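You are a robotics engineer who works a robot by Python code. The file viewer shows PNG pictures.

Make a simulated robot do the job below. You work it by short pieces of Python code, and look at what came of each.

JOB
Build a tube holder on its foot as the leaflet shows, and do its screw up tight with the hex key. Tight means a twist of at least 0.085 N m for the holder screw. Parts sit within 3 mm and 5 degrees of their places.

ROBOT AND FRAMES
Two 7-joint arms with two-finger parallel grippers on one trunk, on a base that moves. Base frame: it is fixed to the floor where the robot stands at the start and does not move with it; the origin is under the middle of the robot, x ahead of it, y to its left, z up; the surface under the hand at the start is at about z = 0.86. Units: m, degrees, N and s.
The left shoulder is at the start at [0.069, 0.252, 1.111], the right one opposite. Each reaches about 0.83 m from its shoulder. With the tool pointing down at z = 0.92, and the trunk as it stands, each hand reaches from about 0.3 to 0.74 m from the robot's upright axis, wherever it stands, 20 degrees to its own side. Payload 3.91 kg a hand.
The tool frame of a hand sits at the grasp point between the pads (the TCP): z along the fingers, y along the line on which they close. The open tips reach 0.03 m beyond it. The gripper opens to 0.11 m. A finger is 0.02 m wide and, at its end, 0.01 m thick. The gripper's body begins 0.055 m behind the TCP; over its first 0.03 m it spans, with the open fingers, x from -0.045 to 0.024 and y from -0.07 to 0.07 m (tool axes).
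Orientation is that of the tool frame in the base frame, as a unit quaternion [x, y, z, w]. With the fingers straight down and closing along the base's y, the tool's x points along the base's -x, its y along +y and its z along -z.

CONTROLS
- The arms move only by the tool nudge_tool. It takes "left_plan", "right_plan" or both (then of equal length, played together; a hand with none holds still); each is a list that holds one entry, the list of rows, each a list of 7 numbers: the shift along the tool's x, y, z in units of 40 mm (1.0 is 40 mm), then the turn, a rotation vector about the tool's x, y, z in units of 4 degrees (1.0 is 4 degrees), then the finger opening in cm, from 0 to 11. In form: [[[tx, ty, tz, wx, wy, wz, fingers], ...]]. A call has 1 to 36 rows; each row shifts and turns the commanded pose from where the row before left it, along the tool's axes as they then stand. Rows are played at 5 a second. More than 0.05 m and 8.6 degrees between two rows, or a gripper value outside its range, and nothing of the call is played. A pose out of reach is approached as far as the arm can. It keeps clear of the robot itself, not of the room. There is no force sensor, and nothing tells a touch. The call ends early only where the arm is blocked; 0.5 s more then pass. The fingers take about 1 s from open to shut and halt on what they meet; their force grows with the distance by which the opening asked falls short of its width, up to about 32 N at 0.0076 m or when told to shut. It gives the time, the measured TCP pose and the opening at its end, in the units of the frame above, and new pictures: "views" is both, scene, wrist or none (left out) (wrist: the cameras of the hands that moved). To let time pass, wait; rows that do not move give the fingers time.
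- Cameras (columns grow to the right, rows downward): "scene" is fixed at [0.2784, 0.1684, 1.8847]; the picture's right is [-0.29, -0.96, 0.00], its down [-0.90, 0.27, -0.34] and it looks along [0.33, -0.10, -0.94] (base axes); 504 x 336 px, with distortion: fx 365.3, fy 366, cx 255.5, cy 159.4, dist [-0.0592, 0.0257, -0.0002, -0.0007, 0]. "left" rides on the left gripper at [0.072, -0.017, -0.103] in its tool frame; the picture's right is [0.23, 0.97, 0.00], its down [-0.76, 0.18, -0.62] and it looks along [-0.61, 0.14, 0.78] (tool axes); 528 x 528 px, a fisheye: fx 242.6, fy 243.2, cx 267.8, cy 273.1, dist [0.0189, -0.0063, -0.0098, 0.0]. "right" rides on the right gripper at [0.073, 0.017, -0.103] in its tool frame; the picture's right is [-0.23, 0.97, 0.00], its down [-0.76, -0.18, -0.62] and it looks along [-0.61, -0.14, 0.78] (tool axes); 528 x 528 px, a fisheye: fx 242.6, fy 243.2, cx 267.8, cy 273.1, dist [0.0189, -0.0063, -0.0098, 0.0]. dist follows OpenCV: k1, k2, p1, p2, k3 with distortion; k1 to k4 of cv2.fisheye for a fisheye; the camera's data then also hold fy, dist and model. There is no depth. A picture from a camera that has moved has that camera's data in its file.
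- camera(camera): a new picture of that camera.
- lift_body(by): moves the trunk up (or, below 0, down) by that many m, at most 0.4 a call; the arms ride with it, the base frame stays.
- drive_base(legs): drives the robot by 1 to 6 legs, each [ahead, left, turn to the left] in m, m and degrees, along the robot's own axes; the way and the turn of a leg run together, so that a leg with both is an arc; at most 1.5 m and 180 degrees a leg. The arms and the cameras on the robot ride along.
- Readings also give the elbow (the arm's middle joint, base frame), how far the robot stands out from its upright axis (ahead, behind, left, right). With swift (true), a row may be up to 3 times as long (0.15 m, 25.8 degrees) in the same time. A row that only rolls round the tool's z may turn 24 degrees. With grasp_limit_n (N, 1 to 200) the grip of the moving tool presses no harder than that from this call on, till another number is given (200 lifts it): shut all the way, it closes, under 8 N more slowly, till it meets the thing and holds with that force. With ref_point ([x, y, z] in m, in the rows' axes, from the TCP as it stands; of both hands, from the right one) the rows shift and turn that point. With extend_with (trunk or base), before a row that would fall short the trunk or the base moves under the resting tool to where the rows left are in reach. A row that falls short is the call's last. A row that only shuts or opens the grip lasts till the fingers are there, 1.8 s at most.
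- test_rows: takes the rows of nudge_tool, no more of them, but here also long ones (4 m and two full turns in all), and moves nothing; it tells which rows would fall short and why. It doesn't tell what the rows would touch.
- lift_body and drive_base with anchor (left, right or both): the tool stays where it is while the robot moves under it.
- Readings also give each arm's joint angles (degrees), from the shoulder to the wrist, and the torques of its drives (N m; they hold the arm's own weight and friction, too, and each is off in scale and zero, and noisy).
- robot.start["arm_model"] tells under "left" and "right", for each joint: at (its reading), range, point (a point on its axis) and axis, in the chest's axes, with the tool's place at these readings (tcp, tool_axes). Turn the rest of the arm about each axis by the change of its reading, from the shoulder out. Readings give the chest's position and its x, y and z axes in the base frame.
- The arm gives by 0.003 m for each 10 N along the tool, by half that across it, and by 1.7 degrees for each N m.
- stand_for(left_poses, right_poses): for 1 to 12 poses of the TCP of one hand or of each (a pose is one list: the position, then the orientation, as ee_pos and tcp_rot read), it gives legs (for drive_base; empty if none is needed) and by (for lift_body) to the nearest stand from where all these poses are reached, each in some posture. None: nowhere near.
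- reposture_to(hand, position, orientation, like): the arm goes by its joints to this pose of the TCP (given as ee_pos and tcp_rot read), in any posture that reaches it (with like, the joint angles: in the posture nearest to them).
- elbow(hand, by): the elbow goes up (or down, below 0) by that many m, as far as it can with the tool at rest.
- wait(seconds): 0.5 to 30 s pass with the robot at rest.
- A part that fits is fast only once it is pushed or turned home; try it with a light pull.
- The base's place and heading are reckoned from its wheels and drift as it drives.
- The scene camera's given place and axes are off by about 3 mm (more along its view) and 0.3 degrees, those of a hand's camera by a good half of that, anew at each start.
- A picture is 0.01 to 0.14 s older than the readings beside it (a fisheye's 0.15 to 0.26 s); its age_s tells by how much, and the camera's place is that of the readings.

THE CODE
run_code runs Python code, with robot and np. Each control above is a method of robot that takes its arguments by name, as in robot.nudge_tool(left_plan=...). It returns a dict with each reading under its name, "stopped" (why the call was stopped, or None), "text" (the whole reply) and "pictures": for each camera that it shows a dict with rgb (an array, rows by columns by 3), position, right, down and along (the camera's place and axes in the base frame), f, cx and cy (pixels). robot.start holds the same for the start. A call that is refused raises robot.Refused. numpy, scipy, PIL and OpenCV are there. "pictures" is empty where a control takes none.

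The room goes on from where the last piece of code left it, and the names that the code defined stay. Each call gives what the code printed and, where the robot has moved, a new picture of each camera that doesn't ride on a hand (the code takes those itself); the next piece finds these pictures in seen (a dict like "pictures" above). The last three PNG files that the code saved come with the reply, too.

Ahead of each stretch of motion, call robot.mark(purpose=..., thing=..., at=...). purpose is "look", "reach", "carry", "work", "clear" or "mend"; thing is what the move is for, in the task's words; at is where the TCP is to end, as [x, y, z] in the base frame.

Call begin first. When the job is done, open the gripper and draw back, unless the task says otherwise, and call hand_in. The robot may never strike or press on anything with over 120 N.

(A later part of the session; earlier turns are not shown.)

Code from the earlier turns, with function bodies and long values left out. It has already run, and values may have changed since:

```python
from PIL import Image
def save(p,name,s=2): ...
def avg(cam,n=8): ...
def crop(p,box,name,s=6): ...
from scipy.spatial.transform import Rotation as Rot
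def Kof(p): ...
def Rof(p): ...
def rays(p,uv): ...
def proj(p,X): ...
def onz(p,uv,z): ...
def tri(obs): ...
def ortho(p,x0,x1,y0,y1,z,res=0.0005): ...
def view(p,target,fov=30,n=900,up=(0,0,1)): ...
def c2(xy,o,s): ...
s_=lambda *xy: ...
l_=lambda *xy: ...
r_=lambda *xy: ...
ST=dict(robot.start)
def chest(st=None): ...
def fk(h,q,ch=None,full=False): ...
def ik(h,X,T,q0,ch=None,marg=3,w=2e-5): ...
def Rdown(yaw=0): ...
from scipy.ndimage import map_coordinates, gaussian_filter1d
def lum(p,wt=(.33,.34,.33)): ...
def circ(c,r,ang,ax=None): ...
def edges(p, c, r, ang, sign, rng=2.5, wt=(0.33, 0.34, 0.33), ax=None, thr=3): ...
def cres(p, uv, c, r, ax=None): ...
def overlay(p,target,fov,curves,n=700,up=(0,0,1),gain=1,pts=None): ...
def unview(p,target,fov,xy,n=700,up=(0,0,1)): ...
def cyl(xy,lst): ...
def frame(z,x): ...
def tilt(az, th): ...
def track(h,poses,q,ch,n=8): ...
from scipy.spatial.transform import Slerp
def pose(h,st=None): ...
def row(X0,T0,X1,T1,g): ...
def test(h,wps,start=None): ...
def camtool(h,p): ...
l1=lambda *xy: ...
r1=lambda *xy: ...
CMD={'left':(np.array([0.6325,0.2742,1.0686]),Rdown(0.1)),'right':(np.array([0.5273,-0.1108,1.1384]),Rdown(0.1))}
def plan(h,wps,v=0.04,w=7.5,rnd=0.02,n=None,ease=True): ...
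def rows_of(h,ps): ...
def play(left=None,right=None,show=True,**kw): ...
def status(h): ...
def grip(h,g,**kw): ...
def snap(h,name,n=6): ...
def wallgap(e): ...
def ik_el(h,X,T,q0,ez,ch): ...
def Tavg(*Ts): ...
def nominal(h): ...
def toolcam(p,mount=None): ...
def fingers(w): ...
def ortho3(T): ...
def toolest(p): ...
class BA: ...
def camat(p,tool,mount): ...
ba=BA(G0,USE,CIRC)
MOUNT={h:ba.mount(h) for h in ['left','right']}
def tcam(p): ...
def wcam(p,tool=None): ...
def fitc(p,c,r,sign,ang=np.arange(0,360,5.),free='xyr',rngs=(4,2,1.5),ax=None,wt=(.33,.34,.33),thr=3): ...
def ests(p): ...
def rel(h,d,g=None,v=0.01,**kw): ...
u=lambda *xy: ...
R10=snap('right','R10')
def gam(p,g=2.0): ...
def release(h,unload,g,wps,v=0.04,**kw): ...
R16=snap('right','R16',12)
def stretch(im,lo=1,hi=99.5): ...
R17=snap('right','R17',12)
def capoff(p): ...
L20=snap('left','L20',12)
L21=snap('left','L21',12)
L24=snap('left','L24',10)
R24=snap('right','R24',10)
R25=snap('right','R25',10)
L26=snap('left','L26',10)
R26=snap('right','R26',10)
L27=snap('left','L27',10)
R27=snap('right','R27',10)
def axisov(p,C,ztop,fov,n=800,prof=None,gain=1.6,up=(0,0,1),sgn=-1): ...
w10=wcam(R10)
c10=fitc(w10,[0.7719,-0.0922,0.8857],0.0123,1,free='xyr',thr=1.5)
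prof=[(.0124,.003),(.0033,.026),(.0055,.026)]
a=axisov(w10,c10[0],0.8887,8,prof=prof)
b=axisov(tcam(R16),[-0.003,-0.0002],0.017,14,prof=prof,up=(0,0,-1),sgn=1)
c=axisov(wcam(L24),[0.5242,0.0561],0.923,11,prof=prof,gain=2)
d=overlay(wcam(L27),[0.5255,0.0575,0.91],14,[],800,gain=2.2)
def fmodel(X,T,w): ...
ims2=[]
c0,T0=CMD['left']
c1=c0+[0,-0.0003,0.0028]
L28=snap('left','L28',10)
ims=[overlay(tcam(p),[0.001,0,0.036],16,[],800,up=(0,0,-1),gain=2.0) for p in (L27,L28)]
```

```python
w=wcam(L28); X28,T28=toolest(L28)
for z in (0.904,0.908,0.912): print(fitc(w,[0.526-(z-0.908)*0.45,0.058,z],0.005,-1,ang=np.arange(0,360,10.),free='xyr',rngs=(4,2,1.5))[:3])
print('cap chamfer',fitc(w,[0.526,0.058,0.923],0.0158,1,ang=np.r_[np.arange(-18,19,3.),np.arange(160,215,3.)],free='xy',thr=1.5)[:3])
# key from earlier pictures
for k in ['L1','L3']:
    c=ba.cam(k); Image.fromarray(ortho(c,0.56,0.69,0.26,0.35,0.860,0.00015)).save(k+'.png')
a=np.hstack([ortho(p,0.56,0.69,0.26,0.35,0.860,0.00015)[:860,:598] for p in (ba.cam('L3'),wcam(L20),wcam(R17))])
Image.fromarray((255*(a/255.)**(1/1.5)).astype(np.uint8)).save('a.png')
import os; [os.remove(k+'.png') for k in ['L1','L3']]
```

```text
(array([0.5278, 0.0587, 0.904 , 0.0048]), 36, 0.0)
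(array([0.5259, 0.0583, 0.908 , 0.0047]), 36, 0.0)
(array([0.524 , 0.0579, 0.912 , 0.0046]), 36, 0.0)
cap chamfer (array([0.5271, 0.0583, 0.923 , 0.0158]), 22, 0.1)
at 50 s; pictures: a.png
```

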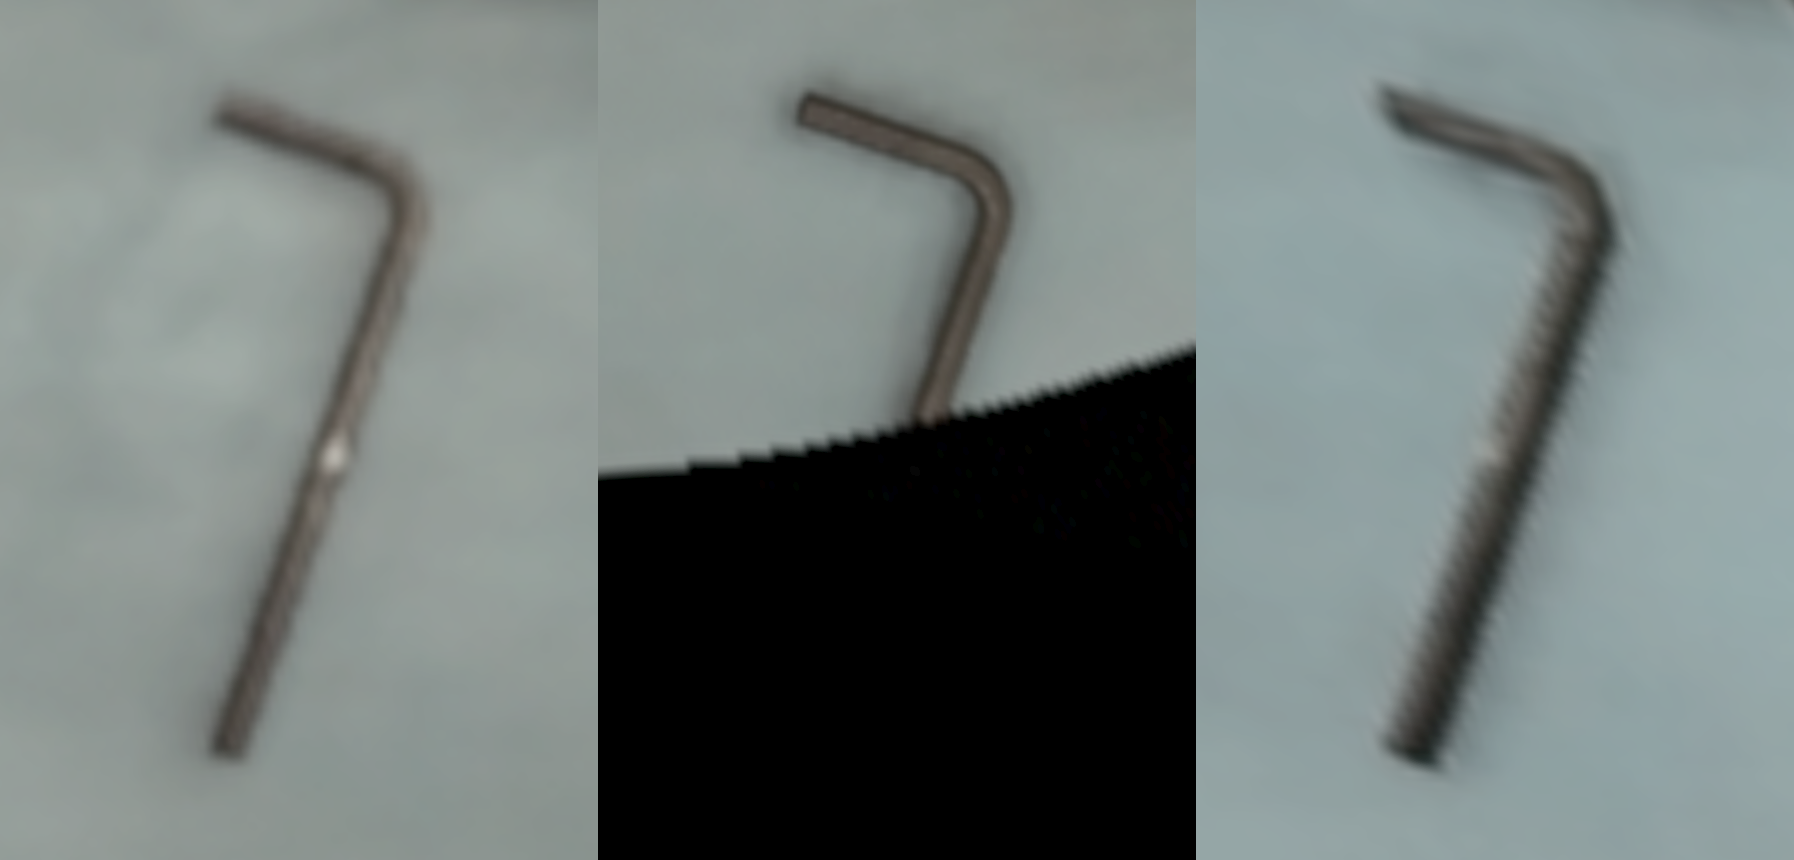

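```python
robot.mark(purpose='clear',thing='holder screw in the cap',at=[0.585,0.085,0.975])
c0=CMD['left'][0]
play(left=plan('left',[(c0+[0,0,0.02],None,None),([0.585,0.085,0.975],Rdown(-4),2.2)],v=0.03,rnd=0.008))
L29=snap('left','L29',24); R29=snap('right','R29',8); ests(L29)
w=wcam(L29); b=fitc(w,[0.5265,0.058,0.920],0.0123,1,free='xyr',thr=1.5); print(b[:3],w['position'])
a=overlay(w,[0.5265,0.058,0.906],28,[],800,up=(1,0,0),gain=1.2); c=overlay(w,[b[0][0],b[0][1],0.906],6,[],800,up=(1,0,0),gain=1.2)
Image.fromarray(np.hstack([a,c])).save('a.png')
```

```text
left t 51.4 cmd [0.585 0.085 0.975] meas-cmd mm [0.8 1.1 3.1] deg [-0.01 -0.34 -0.47] w 0.0217 
  q [120.8, -3.8, -83.8, 76.2, 90.6, -96.2, 75.5] tau [13.51, 0.53, 10.0, -0.48, 0.16, 0.1, -0.11] chest [0.1555, 0.1798, 1.1265]
cmd [0.585 0.085 0.975] ee [0.5858 0.0861 0.9781] fk [0.5857 0.0859 0.9783] cam [0.5868 0.0856 0.9781]
(array([0.5259, 0.0578, 0.92  , 0.0126]), 71, 0.1) [0.5122 0.0767 1.0797]
at 51 s; pictures: scene, a.png
```

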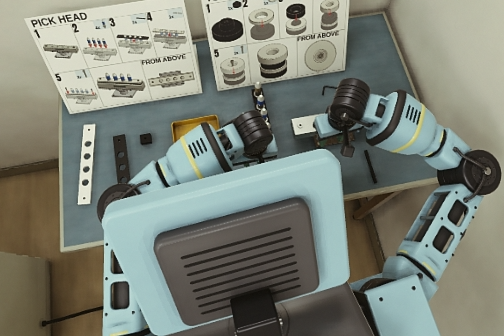

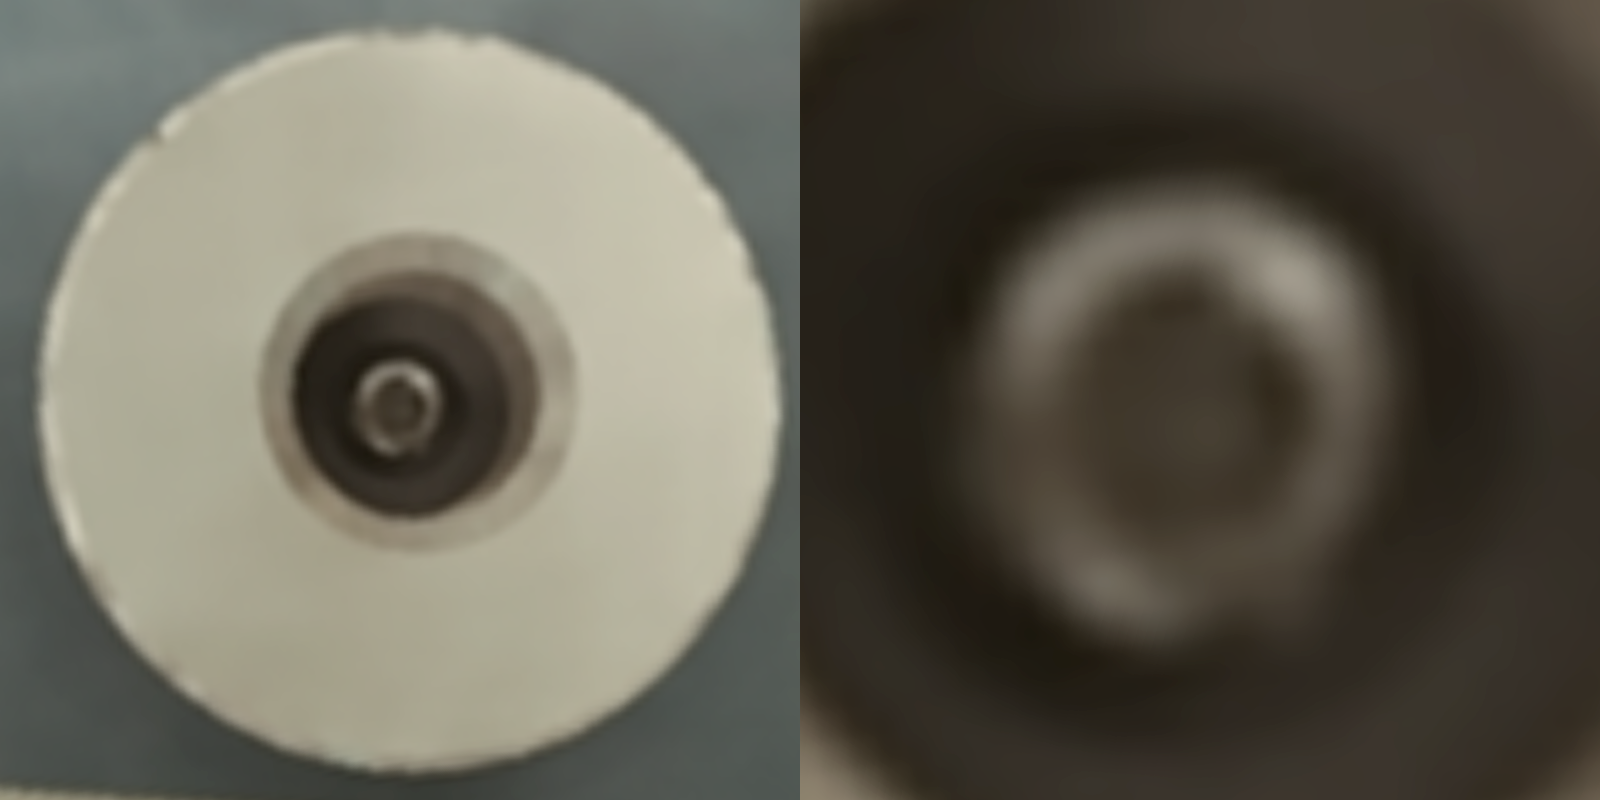

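```python
def hexang(p,c,rs=(0.0024,0.0028,0.0032)):
    G_=lum(p); a=np.arange(0,360,3.); out=[]
    for r in rs:
        uv=proj(p,circ(c,r,a)); v=map_coordinates(G_,[uv[:,1],uv[:,0]],order=3); v=v/gaussian_filter1d(v,9,mode='wrap')
        h=-(v*np.exp(6j*np.radians(a))).mean(); out.append((round(np.degrees(np.angle(h))/6,1),round(abs(h),3)))
    return out
hd=fitc(w,[0.5256,0.0581,0.906],0.0049,-1,ang=np.arange(0,360,10.),free='xyr',rngs=(2,1.5),thr=1); print(hd[:3]); print('L29',hexang(w,hd[0][:3]))
print('L20',hexang(wcam(L20),[0.7818,0.367,0.892])); print('L21',hexang(wcam(L21),[0.781,0.3673,0.8923]))
KT=np.array([0.5765,0.3158]); KC=np.array([0.6633,0.2873]); ku=(KT-KC)/np.linalg.norm(KT-KC); KYAW=np.degrees(np.arctan2(-ku[1],-ku[0])); print(KYAW,np.linalg.norm(KT-KC))
GP=KT-0.035*ku; print(GP)
def handover(H,psi,beta,zc=0.0):
    # H: left grasp point on the key; returns left pose, right pose
    Rz=Rot.from_euler('z',psi,degrees=True).as_matrix(); b=np.radians(beta); u=Rz@[0,np.sin(b),-np.cos(b)]
    Tr=frame(u,Rz@[-1,0,0]); Tl=frame(-Tr[:,1],u)
    return (np.array(H)-0.027*Tl[:,2],Tl),(np.array(H)-u*(0.0564+zc),Tr)
ch=chest(); ql=np.array(ST['left_joint angles']); qr=np.array(ST['right_joint angles'])
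qk,e=track('left',[([GP[0],GP[1],0.888],Rdown(KYAW))],ql,ch); print(qk.round(0),e)
for H in ([0.58,0.19,1.0],[0.56,0.22,1.0]):
  for psi,beta in [(20,40),(40,35),(50,45),(35,55)]:
    pl_,pr_=handover(H,psi,beta); q1,e1=track('left',[pl_],qk,ch,5); q2,e2=track('right',[pr_],qr,ch,5)
    print(H,psi,beta,'L',q1.round(0),e1,fk('left',q1,ch,True)[2][3].round(2),'R',q2.round(0),e2,fk('right',q2,ch,True)[2][3].round(2))
```

```text
(array([0.5257, 0.0583, 0.906 , 0.0049]), 36, 0.2)
L29 [(np.float64(-11.2), np.float64(0.013)), (np.float64(-11.8), np.float64(0.017)), (np.float64(-12.8), np.float64(0.019))]
L20 [(np.float64(-6.9), np.float64(0.008)), (np.float64(-13.4), np.float64(0.01)), (np.float64(-19.4), np.float64(0.014))]
L21 [(np.float64(10.7), np.float64(0.014)), (np.float64(10.5), np.float64(0.025)), (np.float64(10.9), np.float64(0.03))]
-18.177129471446356 0.09135912652822377
[0.6098 0.3049]
[112.  31. -89. 100.  84. -89.  50.] 0.0
[0.58, 0.19, 1.0] 20 40 L [108.  42. -74. 122.  80. -53.  11.] 0.0 [0.43 0.63 1.08] R [ 112.   29.  -69.   94.  -66.   79. -134.] 0.0 [ 0.48 -0.21  1.09]
[0.58, 0.19, 1.0] 40 35 L [109.  41. -78. 133.  50. -58.  49.] 0.0 [0.44 0.63 1.08] R [ 115.   20.  -70.   81.  -64.   94. -154.] 0.0 [ 0.5  -0.16  1.11]
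[0.58, 0.19, 1.0] 50 45 L [116.  34. -80. 130.  56. -73.  59.] 0.0 [0.46 0.59 1.11] R [ 113.   15.  -68.   69.  -57.  101. -168.] 0.0 [ 0.5  -0.13  1.09]
[0.58, 0.19, 1.0] 35 55 L [117.  33. -77. 121.  76. -71.  34.] 0.0 [0.47 0.59 1.12] R [ 106.   25.  -65.   79.  -53.   88. -158.] 0.0 [ 0.48 -0.18  1.06]
[0.56, 0.22, 1.0] 20 40 L [107.  49. -73. 128.  82. -52.   9.] 0.0 [0.41 0.66 1.08] R [ 112.   26.  -70.   97.  -68.   77. -129.] 0.0 [ 0.49 -0.19  1.09]
[0.56, 0.22, 1.0] 40 35 L [108.  48. -77. 138.  51. -57.  48.] 0.0 [0.41 0.66 1.08] R [ 115.   17.  -70.   83.  -64.   91. -149.] 0.0 [ 0.5  -0.14  1.11]
[0.56, 0.22, 1.0] 50 45 L [115.  40. -79. 136.  57. -73.  59.] 0.0 [0.45 0.62 1.11] R [ 112.   13.  -68.   72.  -57.   98. -164.] 0.0 [ 0.5  -0.12  1.09]
[0.56, 0.22, 1.0] 35 55 L [117.  39. -76. 127.  78. -72.  34.] 0.0 [0.45 0.62 1.12] R [ 105.   23.  -66.   83.  -55.   84. -154.] 0.0 [ 0.49 -0.17  1.06]
at 51 s; pictures: none, as the robot has not moved
```

```python
X,T=toolest(L29); print(np.degrees(Rot.from_matrix(T@CMD['left'][1].T).as_rotvec()))
# fold the steady reading offsets into my record of the commanded pose
CMD['left']=(CMD['left'][0]+[0.0005,0.001,0.002],Rot.from_rotvec(np.radians([-0.12,-0.18,-0.3])).as_matrix()@CMD['left'][1])
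robot.mark(purpose='reach',thing='hex key',at=[0.6098,0.3049,0.888])
play(left=plan('left',[([0.607,0.28,0.955],Rdown(KYAW),2.2),([GP[0],GP[1],0.925],None,None),([GP[0],GP[1],0.90],None,None)],v=0.035,rnd=0.015))
L30=snap('left','L30',12); ests(L30); w=wcam(L30); X30,T30=toolest(L30)
a=ortho(w,0.56,0.69,0.26,0.35,0.860,0.00015)[:860,:598]; a=(255*(a/255.)**(1/1.5)).astype(np.uint8)
b=overlay(tcam(L30),[0,0,0.04],50,[np.array([[x,0,0.04] for x in np.arange(-.06,.04,.004)])],860,up=(0,0,-1),gain=1.5)
Image.fromarray(np.hstack([a,b])).save('a.png')
```

```text
[-0.1239 -0.246  -0.4179]
left t 54.2 cmd [0.6098 0.3049 0.9   ] meas-cmd mm [-1.9 -1.5 -0.1] deg [-0.13 -0.1   0.12] w 0.0217 
  q [112.8, 31.4, -87.3, 100.7, 85.2, -90.5, 50.9] tau [13.72, 0.05, 11.05, 0.09, 0.2, 0.0, -0.16] chest [0.1562, 0.1797, 1.1259]
cmd [0.6098 0.3049 0.9   ] ee [0.6079 0.3034 0.8999] fk [0.6091 0.3049 0.8995] cam [0.6087 0.3056 0.9006]
at 54 s; pictures: scene, a.png
```

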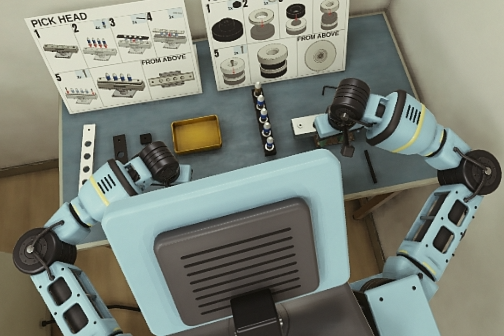

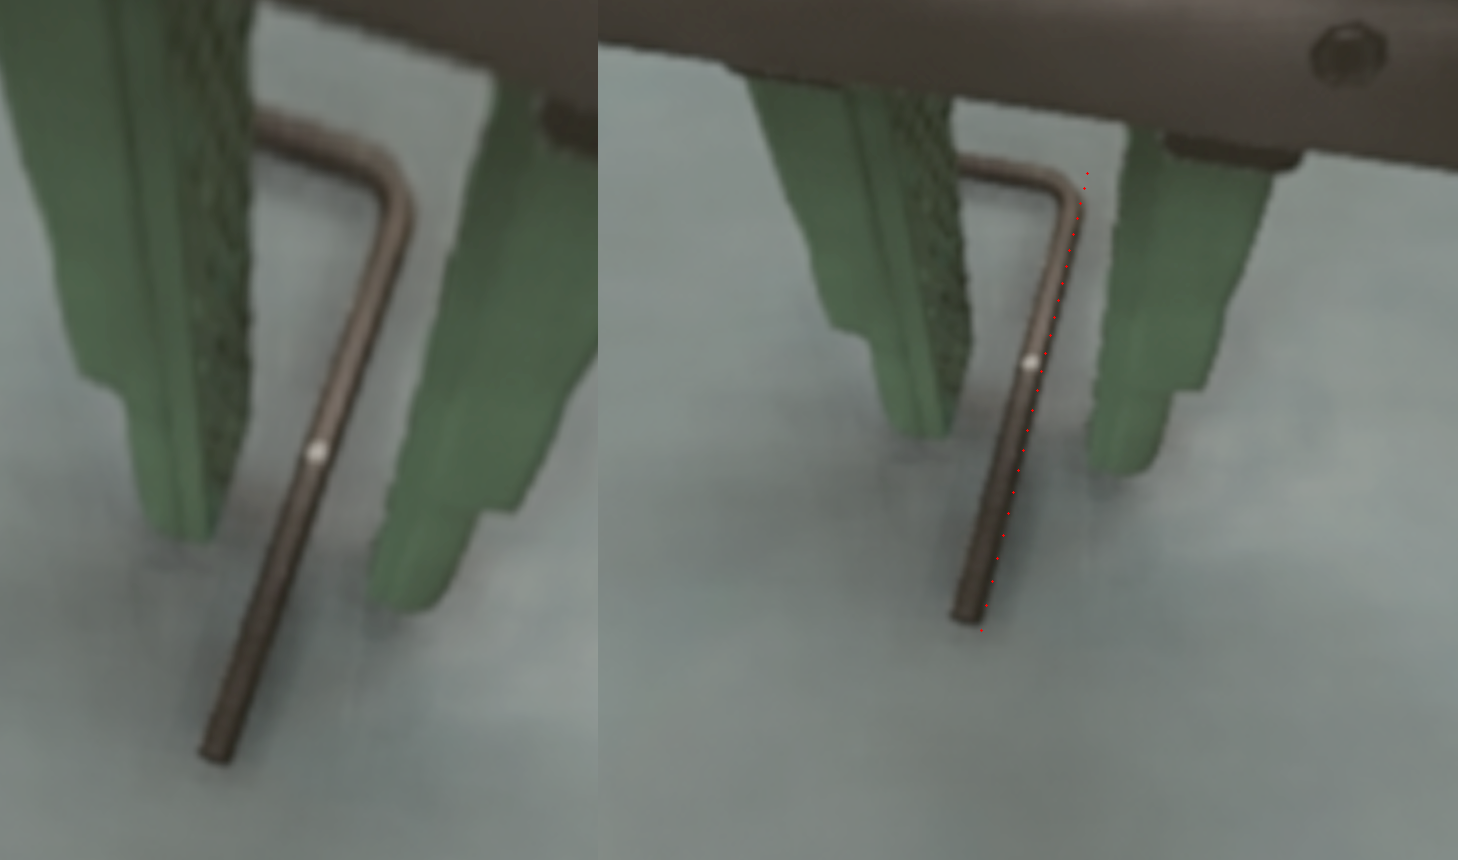

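```python
c0,T0=CMD['left']
play(left=plan('left',[(c0+T0@[0,0.0021,0.005],None,1.9),(c0+T0@[0,0.0021,0.0125],None,1.6)],v=0.006,rnd=0.001))
L31=snap('left','L31',8); ests(L31)
b=overlay(tcam(L31),[0,0,0.03],50,[np.array([[x,0,0.0275] for x in np.arange(-.06,.04,.004)])],860,up=(0,0,-1),gain=1.5); Image.fromarray(b).save('a.png')
```

```text
left t 55.4 cmd [0.6104 0.3069 0.8875] meas-cmd mm [ 0.7 -0.8  2.5] deg [-0.13 -0.1   0.12] w 0.0157 
  q [111.7, 31.5, -87.7, 100.2, 84.1, -89.6, 50.2] tau [12.02, -0.02, 10.15, -0.18, 0.12, 0.11, -0.18] chest [0.156, 0.1797, 1.1259]
cmd [0.6104 0.3069 0.8875] ee [0.6111 0.3061 0.89  ] fk [0.6108 0.3066 0.8886] cam [0.6103 0.3056 0.889 ]
at 55 s; pictures: scene, a.png
```

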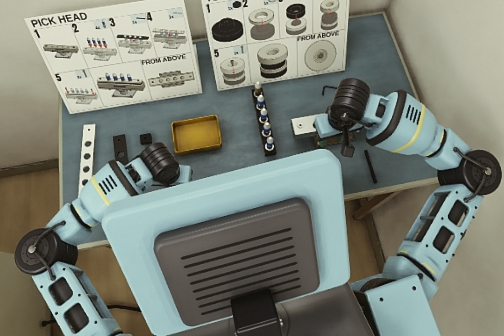

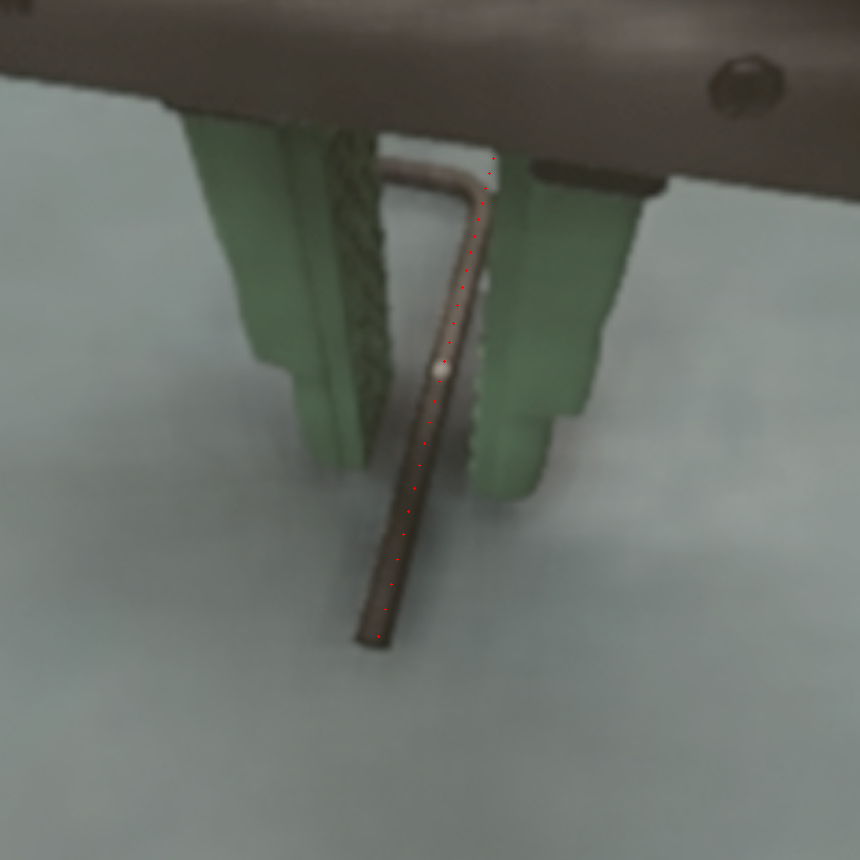

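```python
c0,T0=CMD['left']; c1=c0+T0@[0,0.0004,-0.001]
play(left=[(c1,T0,1.6),(c1,T0,0.0)],grasp_limit_n=200)
KEYPOSE=(CMD['left'][0].copy(),CMD['left'][1].copy())
L32=snap('left','L32',8); ests(L32)
print(ST['left_gripper_width'])
robot.mark(purpose='carry',thing='hex key to the right hand',at=[0.57,0.21,1.0])
if ST['left_gripper_width']>0.002:
    play(left=plan('left',[(c1+[0,0,0.04],None,None)],v=0.02))
L33=snap('left','L33',8); R33=snap('right','R33',8)
ims=[overlay(tcam(p),[0,0,0.03],50,[],600,up=(0,0,-1),gain=1.5) for p in (L32,L33)]+[overlay(wcam(R33),[0.625,0.30,0.90],18,[],600,gain=1.5)]
Image.fromarray(np.hstack(ims)).save('a.png')
```

```text
left t 56.1 cmd [0.6105 0.3073 0.8885] meas-cmd mm [ 1.  -1.   1.8] deg [-0.13 -0.1   0.12] w 0.0047 
  q [111.8, 31.5, -87.7, 100.0, 84.1, -89.7, 50.0] tau [12.41, 1.11, 11.78, -0.25, 0.16, 0.15, -0.18] chest [0.1562, 0.1798, 1.1259]
cmd [0.6105 0.3073 0.8885] ee [0.6115 0.3063 0.8903] fk [0.6121 0.3076 0.8891] cam [0.6122 0.3063 0.8896]
0.0047
left t 57.5 cmd [0.6105 0.3073 0.9285] meas-cmd mm [ 0.5 -0.5  1.7] deg [-0.13 -0.1   0.12] w 0.0047 
  q [115.6, 31.8, -84.3, 101.0, 87.9, -94.2, 50.7] tau [13.19, -0.32, 11.68, 0.29, 0.08, 0.05, -0.2] chest [0.1583, 0.1782, 1.1215]
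at 57 s; pictures: scene, a.png
```

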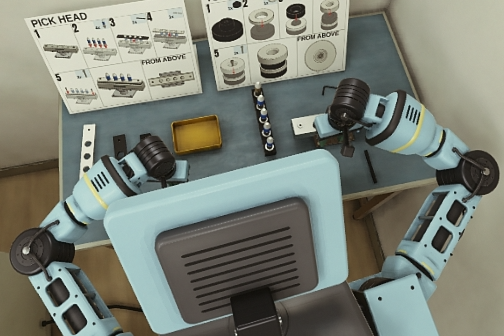

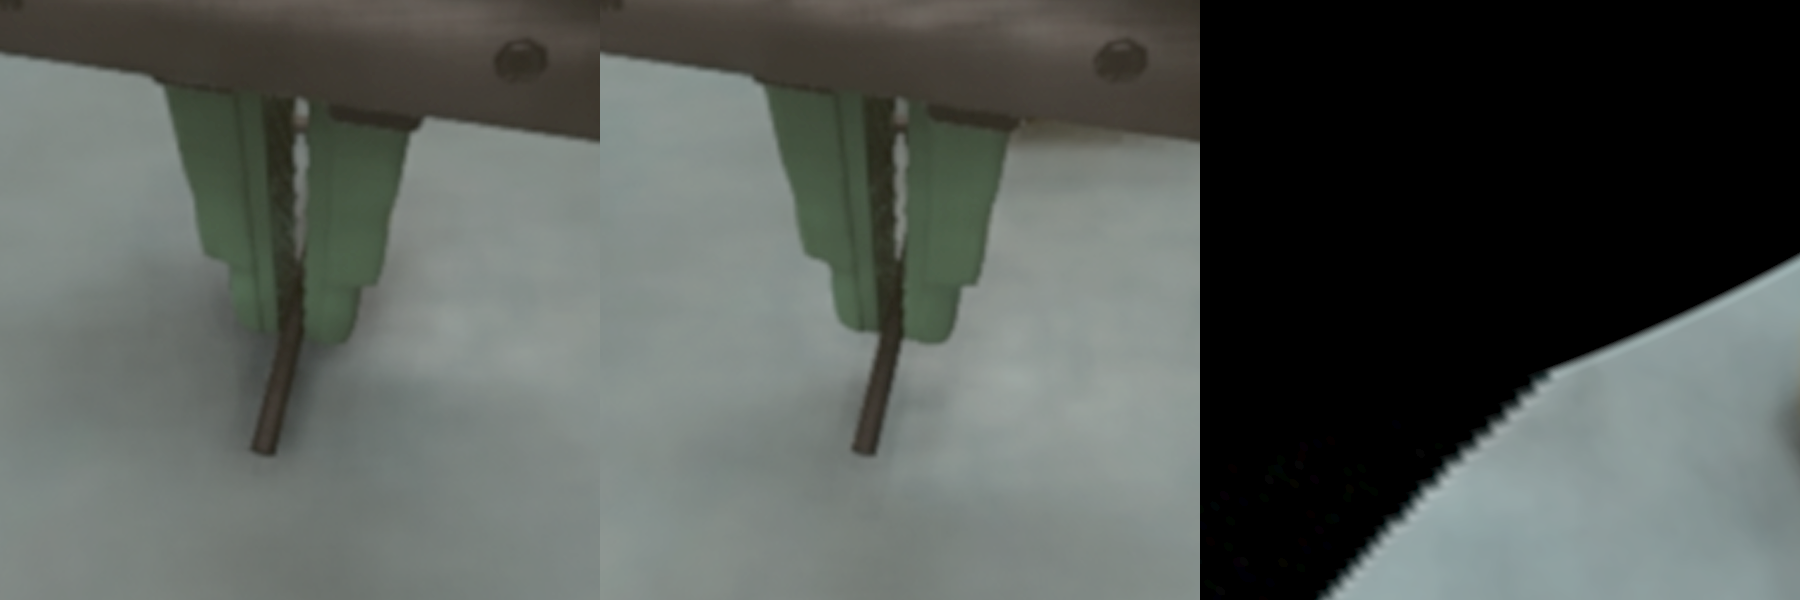

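```python
q=tcam(L33); ktip=onz(q,unview(q,[0,0,0.03],50,[(263,452)],600,up=(0,0,-1)),0.028)[0]; print(ktip)
KL=0.0914
def handover(H,psi,beta,back=0.0,zc=0.0):
    Rz=Rot.from_euler('z',psi,degrees=True).as_matrix(); b=np.radians(beta); u=Rz@[0,np.sin(b),-np.cos(b)]
    Tr=frame(u,Rz@[-1,0,0]); Tl=frame(-Tr[:,1],u)
    return (np.array(H)-0.028*Tl[:,2],Tl),(np.array(H)-u*(KL-ktip[0]+zc+back),Tr)
HO=([0.575,0.21,1.0],35,40)
PL,PR=handover(*HO); _,PRb=handover(*HO,back=0.048)
print(PL[0],PR[0],PRb[0])
def test2(wl,wr):
    pl={}
    for h,w_ in (('left',wl),('right',wr)):
        if w_ is None: continue
        X0,T0=CMD[h]; rows=[]
        for x in w_:
            rows.append(row(X0,T0,x[0],x[1],x[2] if len(x)>2 else 2.5)); X0,T0=np.array(x[0],float),x[1]
        pl[h+'_plan']=[rows]
    return robot.test_rows(**pl)['text']
print(test2([PL+(0,),PL+(0,)],[PRb,PR]))
# later poses: left steadies, right above the screw
S=np.array([0.5258,0.0578])
Ts=tilt(-100,27); PS=(np.array([S[0],S[1],0.872])-0.024*Ts[:,2],Ts)
print(PS[0])
mid=(np.array([0.56,0.27,0.98]),Slerp([0,1],Rot.from_matrix([PL[1],Ts]))(0.5).as_matrix())
ch=chest(); q1,e=track('left',[PL],np.array(ST['left_joint angles']),ch,5); print(q1.round(0),e)
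q2,e=track('left',[mid],q1,ch,6); print(q2.round(0),e); q3,e=track('left',[(PS[0]-0.08*Ts[:,2],Ts),PS],q2,ch,6); print(q3.round(0),e,fk('left',q3,ch,True)[2][3])
print(test2([PL+(0,),PL+(0,),PL,mid,(PS[0]-0.08*Ts[:,2]+[0,0,0.01],Ts,9),PS+(7,),PS+(7,),PS+(7,),PS+(7,),PS+(7,)],[PRb,PR,PRb,([0.54,0.03,1.05],Rdown(50)),([S[0],S[1],1.04],Rdown(60)),([S[0],S[1],1.04],Rdown(60)),([S[0],S[1],0.993],Rdown(60)),([S[0],S[1],0.993],Rdown(-40)),([S[0],S[1],0.993],Rdown(-140)),([S[0],S[1],0.993],Rdown(-240))]))
```

```text
[ 0.0377 -0.0002  0.028 ]
[0.5627 0.2276 1.018 ] [0.5948 0.1817 1.0412] [0.6125 0.1564 1.0779]
every row is in reach
[0.5295 0.0789 0.8829]
[109.  45. -74. 132.  64. -59.  36.] 0.0
[104.  47. -69. 118.  99. -66.  76.] 0.0
[ 91.  23. -81. 102. 101. -38. 138.] 0.0 [0.4563 0.5366 0.9672]
every row is in reach
at 57 s; pictures: scene
```

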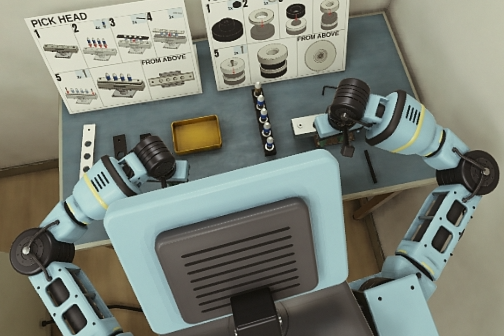

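```python
X,T=toolest(R33); print(X,CMD['right'][0],np.degrees(Rot.from_matrix(T@CMD['right'][1].T).as_rotvec()))
CMD['right']=(CMD['right'][0]+[-0.001,0,0.0003],CMD['right'][1])
robot.mark(purpose='carry',thing='hex key to the right hand',at=list(map(float,PL[0])))
pl=plan('left',[(PL[0],PL[1],None)],v=0.03,w=7)
_,PRbb=handover(*HO,back=0.075)
pr=plan('right',[(PRbb[0],PRbb[1],2.6),(PRb[0],None,None)],v=0.035,w=7,rnd=0.02)
print(len(pl),len(pr))
play(left=pl,right=pr)
L34=snap('left','L34',10); R34=snap('right','R34',10); ests(L34); ests(R34); save(L34,'left.png'); save(R34,'right.png')
```

```text
[ 0.5793 -0.125   1.0205] [ 0.58  -0.125  1.02 ] [-0.0525  0.1409  0.1832]
11 11
left t 60.2 cmd [0.5627 0.2276 1.018 ] meas-cmd mm [ 0.2 -1.7  1.9] deg [-0.17  0.25  0.09] w 0.0047 
  q [109.6, 44.3, -73.8, 131.5, 64.0, -59.1, 36.4] tau [10.44, 1.31, 10.88, -0.52, -0.16, 0.45, -0.08] chest [0.1576, 0.1801, 1.1221]
right t 60.2 cmd [0.6125 0.1564 1.0779] meas-cmd mm [-2.8  3.5 -0.7] deg [-0.03 -0.08 -0.11] w 0.0265 
  q [116.9, 20.7, -66.8, 78.9, -59.9, 93.5, -149.7] tau [23.38, 0.65, 10.96, 0.14, 1.06, -0.39, 0.03] chest [0.1576, 0.1801, 1.1221]
cmd [0.5627 0.2276 1.018 ] ee [0.5629 0.2259 1.0199] fk [0.5627 0.2279 1.0198] cam [0.5628 0.2268 1.0202]
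cmd [0.6125 0.1564 1.0779] ee [0.6097 0.1599 1.0772] fk [0.6099 0.1617 1.0778] cam [0.6118 0.1604 1.0762]
at 60 s; pictures: scene, left.png, right.png
```

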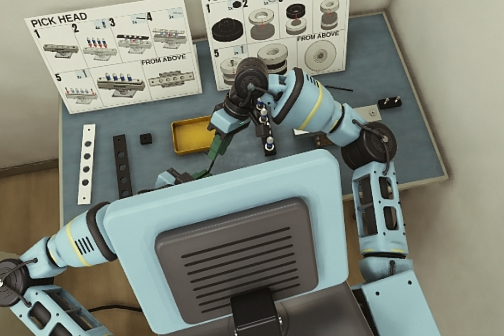

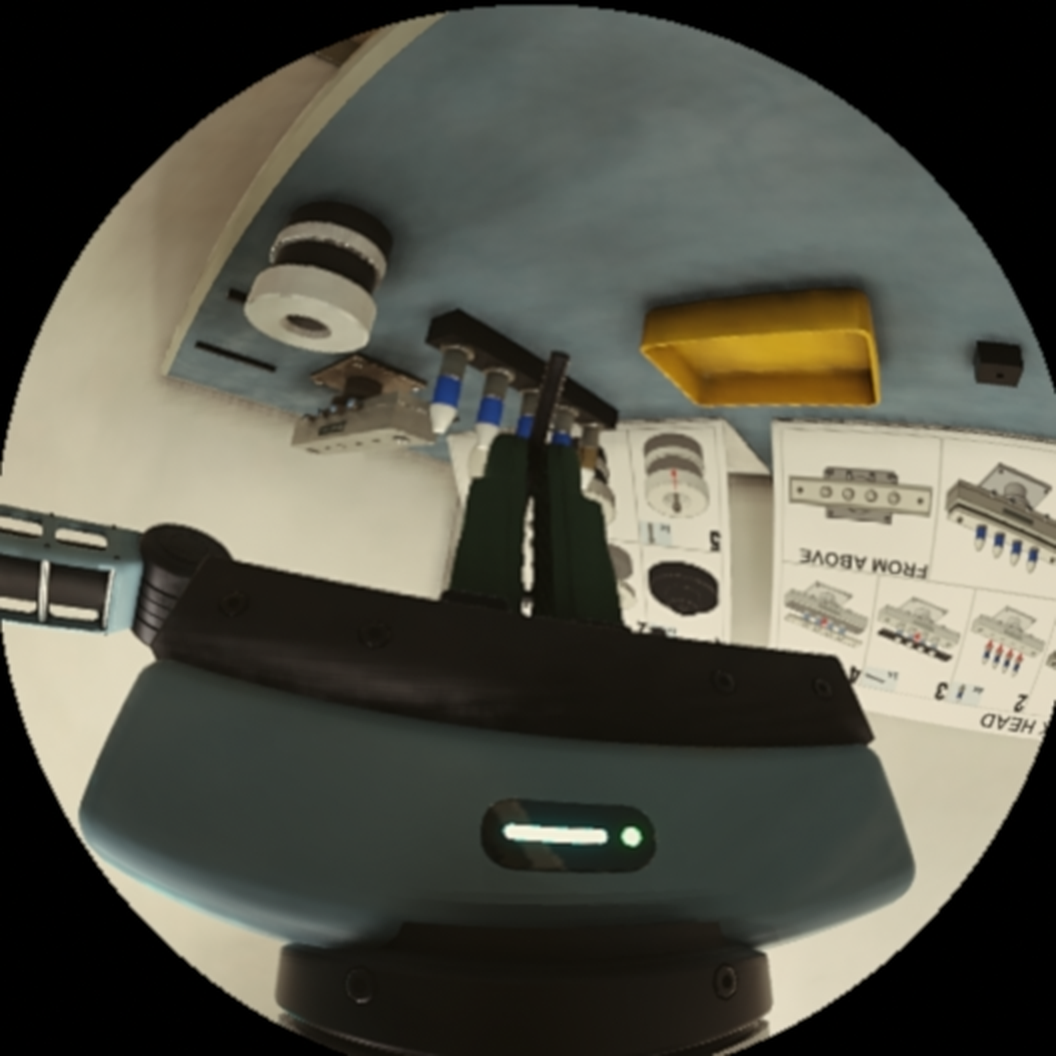

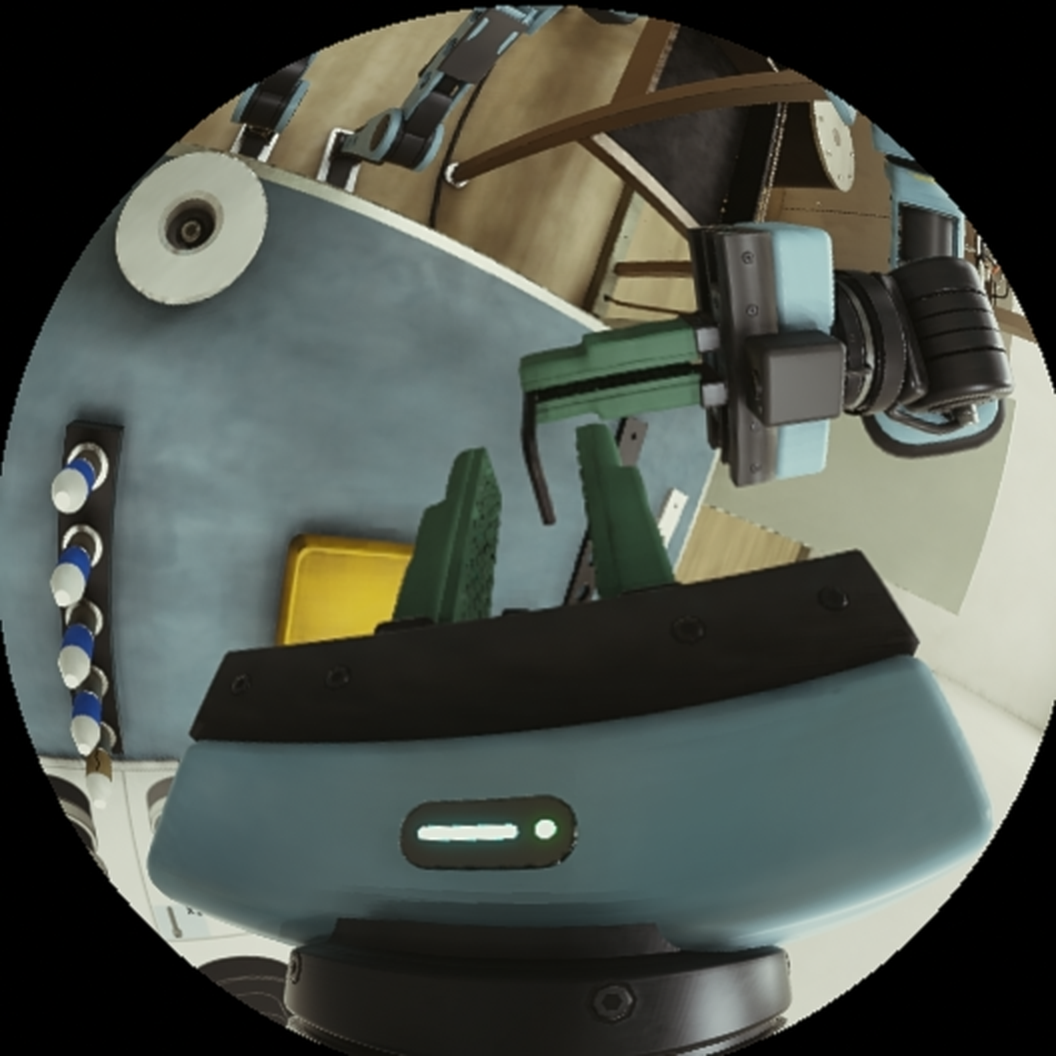

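```python
def keyline(n=30):
    # key frame: origin at the corner, z along the long leg to its tip, x along the short leg
    rb=0.0075; pts=[[0,0,z] for z in np.linspace(KL,rb,n)]+[[rb-rb*np.cos(a),0,rb-rb*np.sin(a)] for a in np.linspace(0,np.pi/2,6)]+[[x,0,0] for x in np.linspace(rb,0.032,9)]
    return np.array(pts)
KinL=(np.array([0.0373-KL,0,0.028]),np.c_[[0,1,0],[0,0,1],[1,0,0]].astype(float))
XL,TL=toolest(L34); XR,TR=toolest(R34)
Ko=TR.T@(XL+TL@KinL[0]-XR); KR=TR.T@TL@KinL[1]; print(Ko,'\n',KR)
q=tcam(R34)
Image.fromarray(overlay(q,[-0.005,0,0.065],36,[Ko+keyline()@KR.T]+fingers(0.0265),1000,up=(0,0,-1),gain=1.5)).save('a.png')
```

```text
[ 0.0008 -0.0021  0.0421] 
 [[-1.      0.0007  0.0059]
 [-0.0007 -1.      0.0022]
 [ 0.0059  0.0022  1.    ]]
at 60 s; pictures: a.png
```

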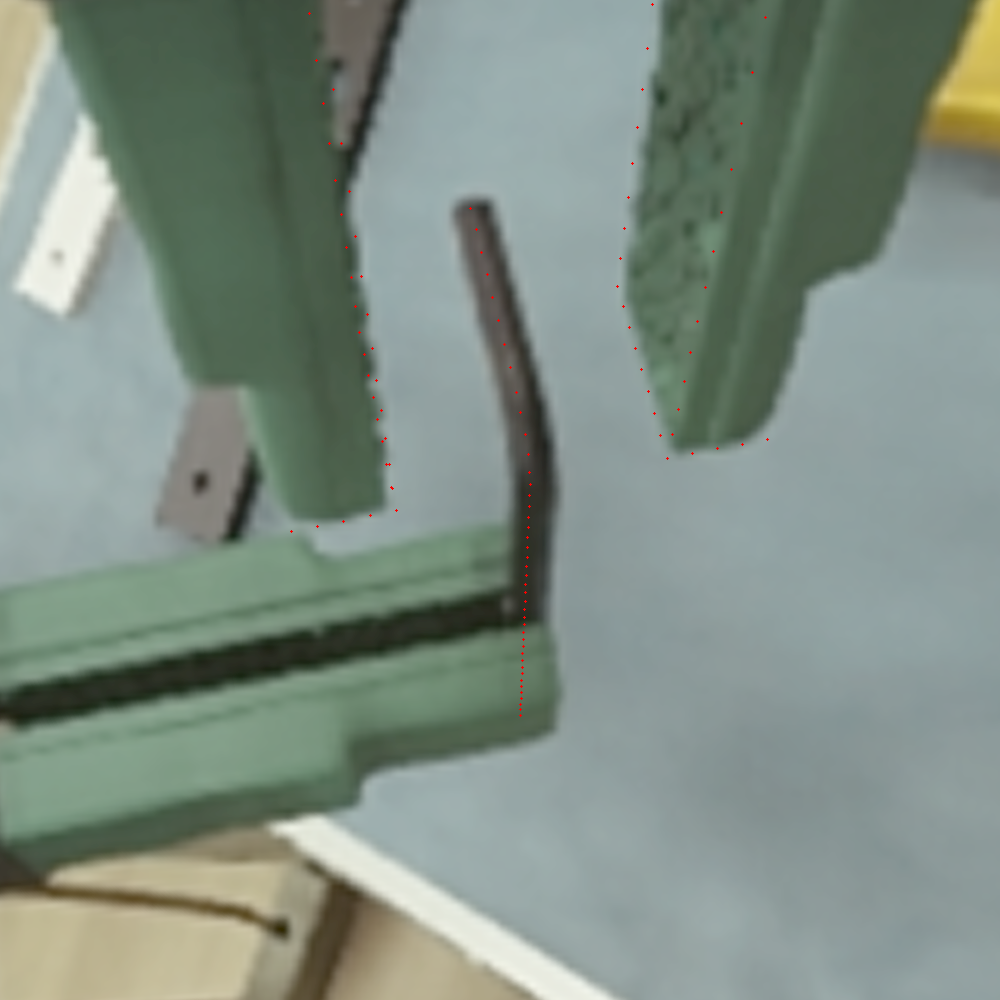

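```python
robot.mark(purpose='reach',thing="hex key's bend",at=list(map(float,PR[0])))
c0,T0=CMD['right']; T1=T0@Rot.from_rotvec([-0.002,0.0055,0]).as_matrix()
play(right=plan('right',[(c0+T0@[0.0008,-0.0023,0.015],T1,2.2),(c0+T0@[0.0008,-0.0023,0.042],T1,1.8)],v=0.014,rnd=0.003))
L35=snap('left','L35',8); R35=snap('right','R35',10); ests(L35); ests(R35)
XL,TL=toolest(L35); XR,TR=toolest(R35)
Ko=TR.T@(XL+TL@KinL[0]-XR); KR=TR.T@TL@KinL[1]; print(Ko,'\n',KR)
Image.fromarray(overlay(tcam(R35),[-0.005,0,0.025],40,[Ko+keyline()@KR.T],1000,up=(0,0,-1),gain=1.5)).save('a.png')
```

```text
right t 61.7 cmd [0.5974 0.1766 1.0443] meas-cmd mm [-0.4  1.3  0.9] deg [-0.06  0.04 -0.03] w 0.0178 
  q [113.4, 20.4, -68.0, 82.9, -62.2, 89.7, -148.5] tau [23.33, 0.94, 11.31, 0.62, 1.01, -0.31, -0.05] chest [0.1575, 0.1801, 1.1221]
cmd [0.5627 0.2276 1.018 ] ee [0.563  0.2259 1.0198] fk [0.5632 0.2282 1.0191] cam [0.5627 0.2268 1.02  ]
cmd [0.5974 0.1766 1.0443] ee [0.597  0.1779 1.0452] fk [0.5964 0.1785 1.0448] cam [0.5983 0.179  1.0442]
[-0.0001  0.0012  0.0033] 
 [[-1.      0.0005 -0.0006]
 [-0.0005 -1.      0.0006]
 [-0.0006  0.0006  1.    ]]
at 62 s; pictures: scene, a.png
```

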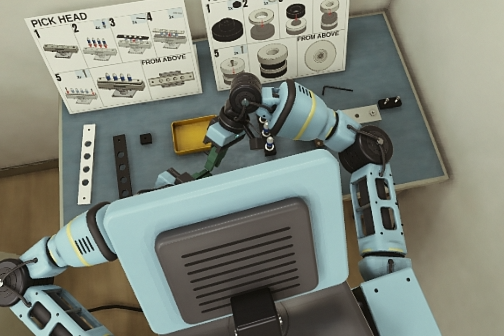

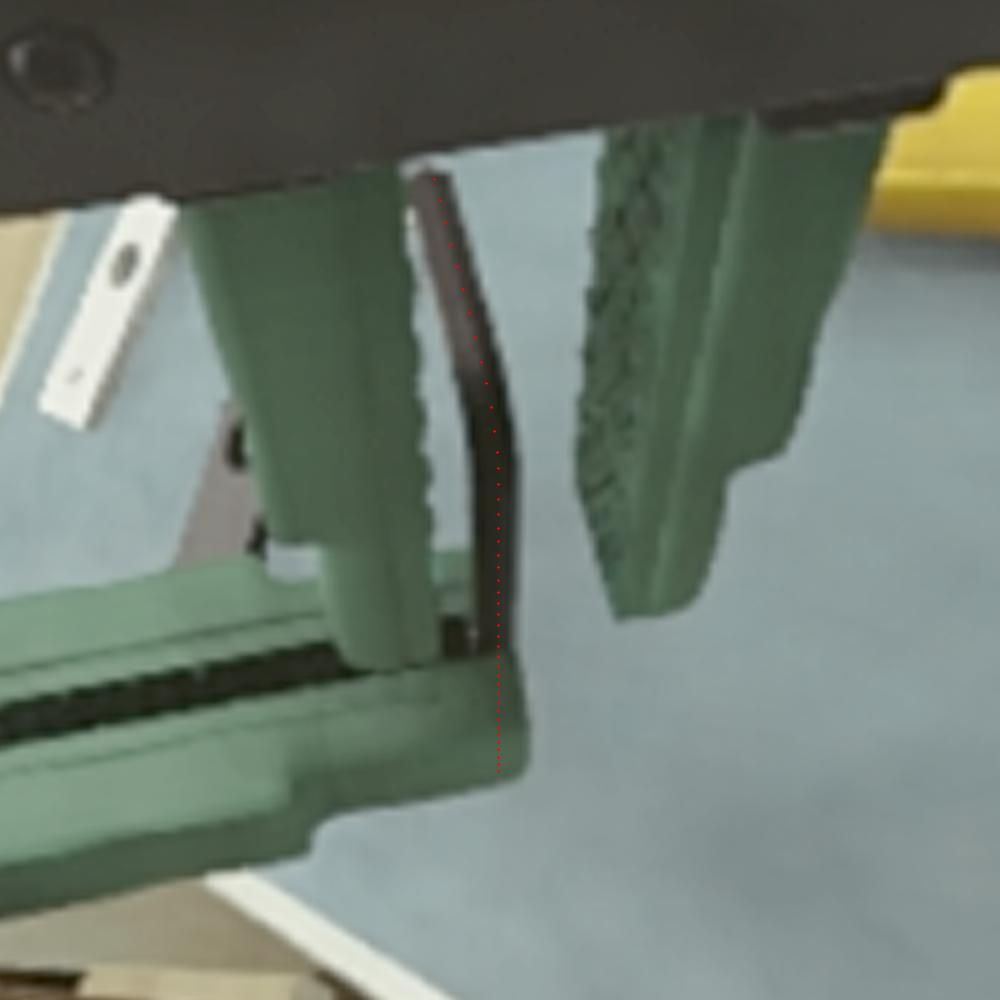

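```python
c0,T0=CMD['right']; c1=c0+T0@[0,0.0013,0.002]
play(right=[(c1,T0,1.7),(c1,T0,0.0)],grasp_limit_n=200)
L36=snap('left','L36',6); R36=snap('right','R36',10)
HO_L=(CMD['left'][0].copy(),CMD['left'][1].copy()); HO_R=(CMD['right'][0].copy(),CMD['right'][1].copy())
XL,TL=toolest(L36); XR,TR=toolest(R36); Ko=TR.T@(XL+TL@KinL[0]-XR); KR=TR.T@TL@KinL[1]; print(Ko)
if ST['right_gripper_width']>0.002:
    robot.mark(purpose='clear',thing='hex key, now in the right hand',at=list(map(float,HO_L[0])))
    grip('left',2.6)
L37=snap('left','L37',10); R37=snap('right','R37',10)
XL,TL=toolest(L37); XR,TR=toolest(R37); KW=lambda X,T:X+(Ko+keyline()@KR.T)@T.T
a=overlay(tcam(R37),[-0.005,0,0.04],40,[Ko+keyline()@KR.T],850,up=(0,0,-1),gain=1.5); b=overlay(tcam(L37),[0,0,0.028],50,[(KW(XR,TR)-XL)@TL],850,up=(0,0,-1),gain=1.5)
Image.fromarray(np.hstack([a,b])).save('a.png')
```

```text
right t 62.4 cmd [0.5961 0.1785 1.0436] meas-cmd mm [-2.   2.   0.5] deg [-0.06  0.04 -0.03] w 0.0045 
  q [113.3, 20.2, -68.0, 83.1, -62.3, 89.4, -148.2] tau [23.16, 0.36, 11.42, 0.67, 0.96, -0.37, -0.12] chest [0.1575, 0.1801, 1.1221]
[-0.0002 -0.0004  0.0009]
left t 63.0 cmd [0.5627 0.2276 1.018 ] meas-cmd mm [ 0.2 -1.6  1.7] deg [-0.24 -0.24  0.31] w 0.0255 
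  q [109.4, 44.4, -73.9, 131.7, 63.3, -58.9, 36.6] tau [10.45, 1.13, 10.27, -0.08, -0.11, 0.7, -0.15] chest [0.1575, 0.1801, 1.1221]
at 63 s; pictures: scene, a.png
```

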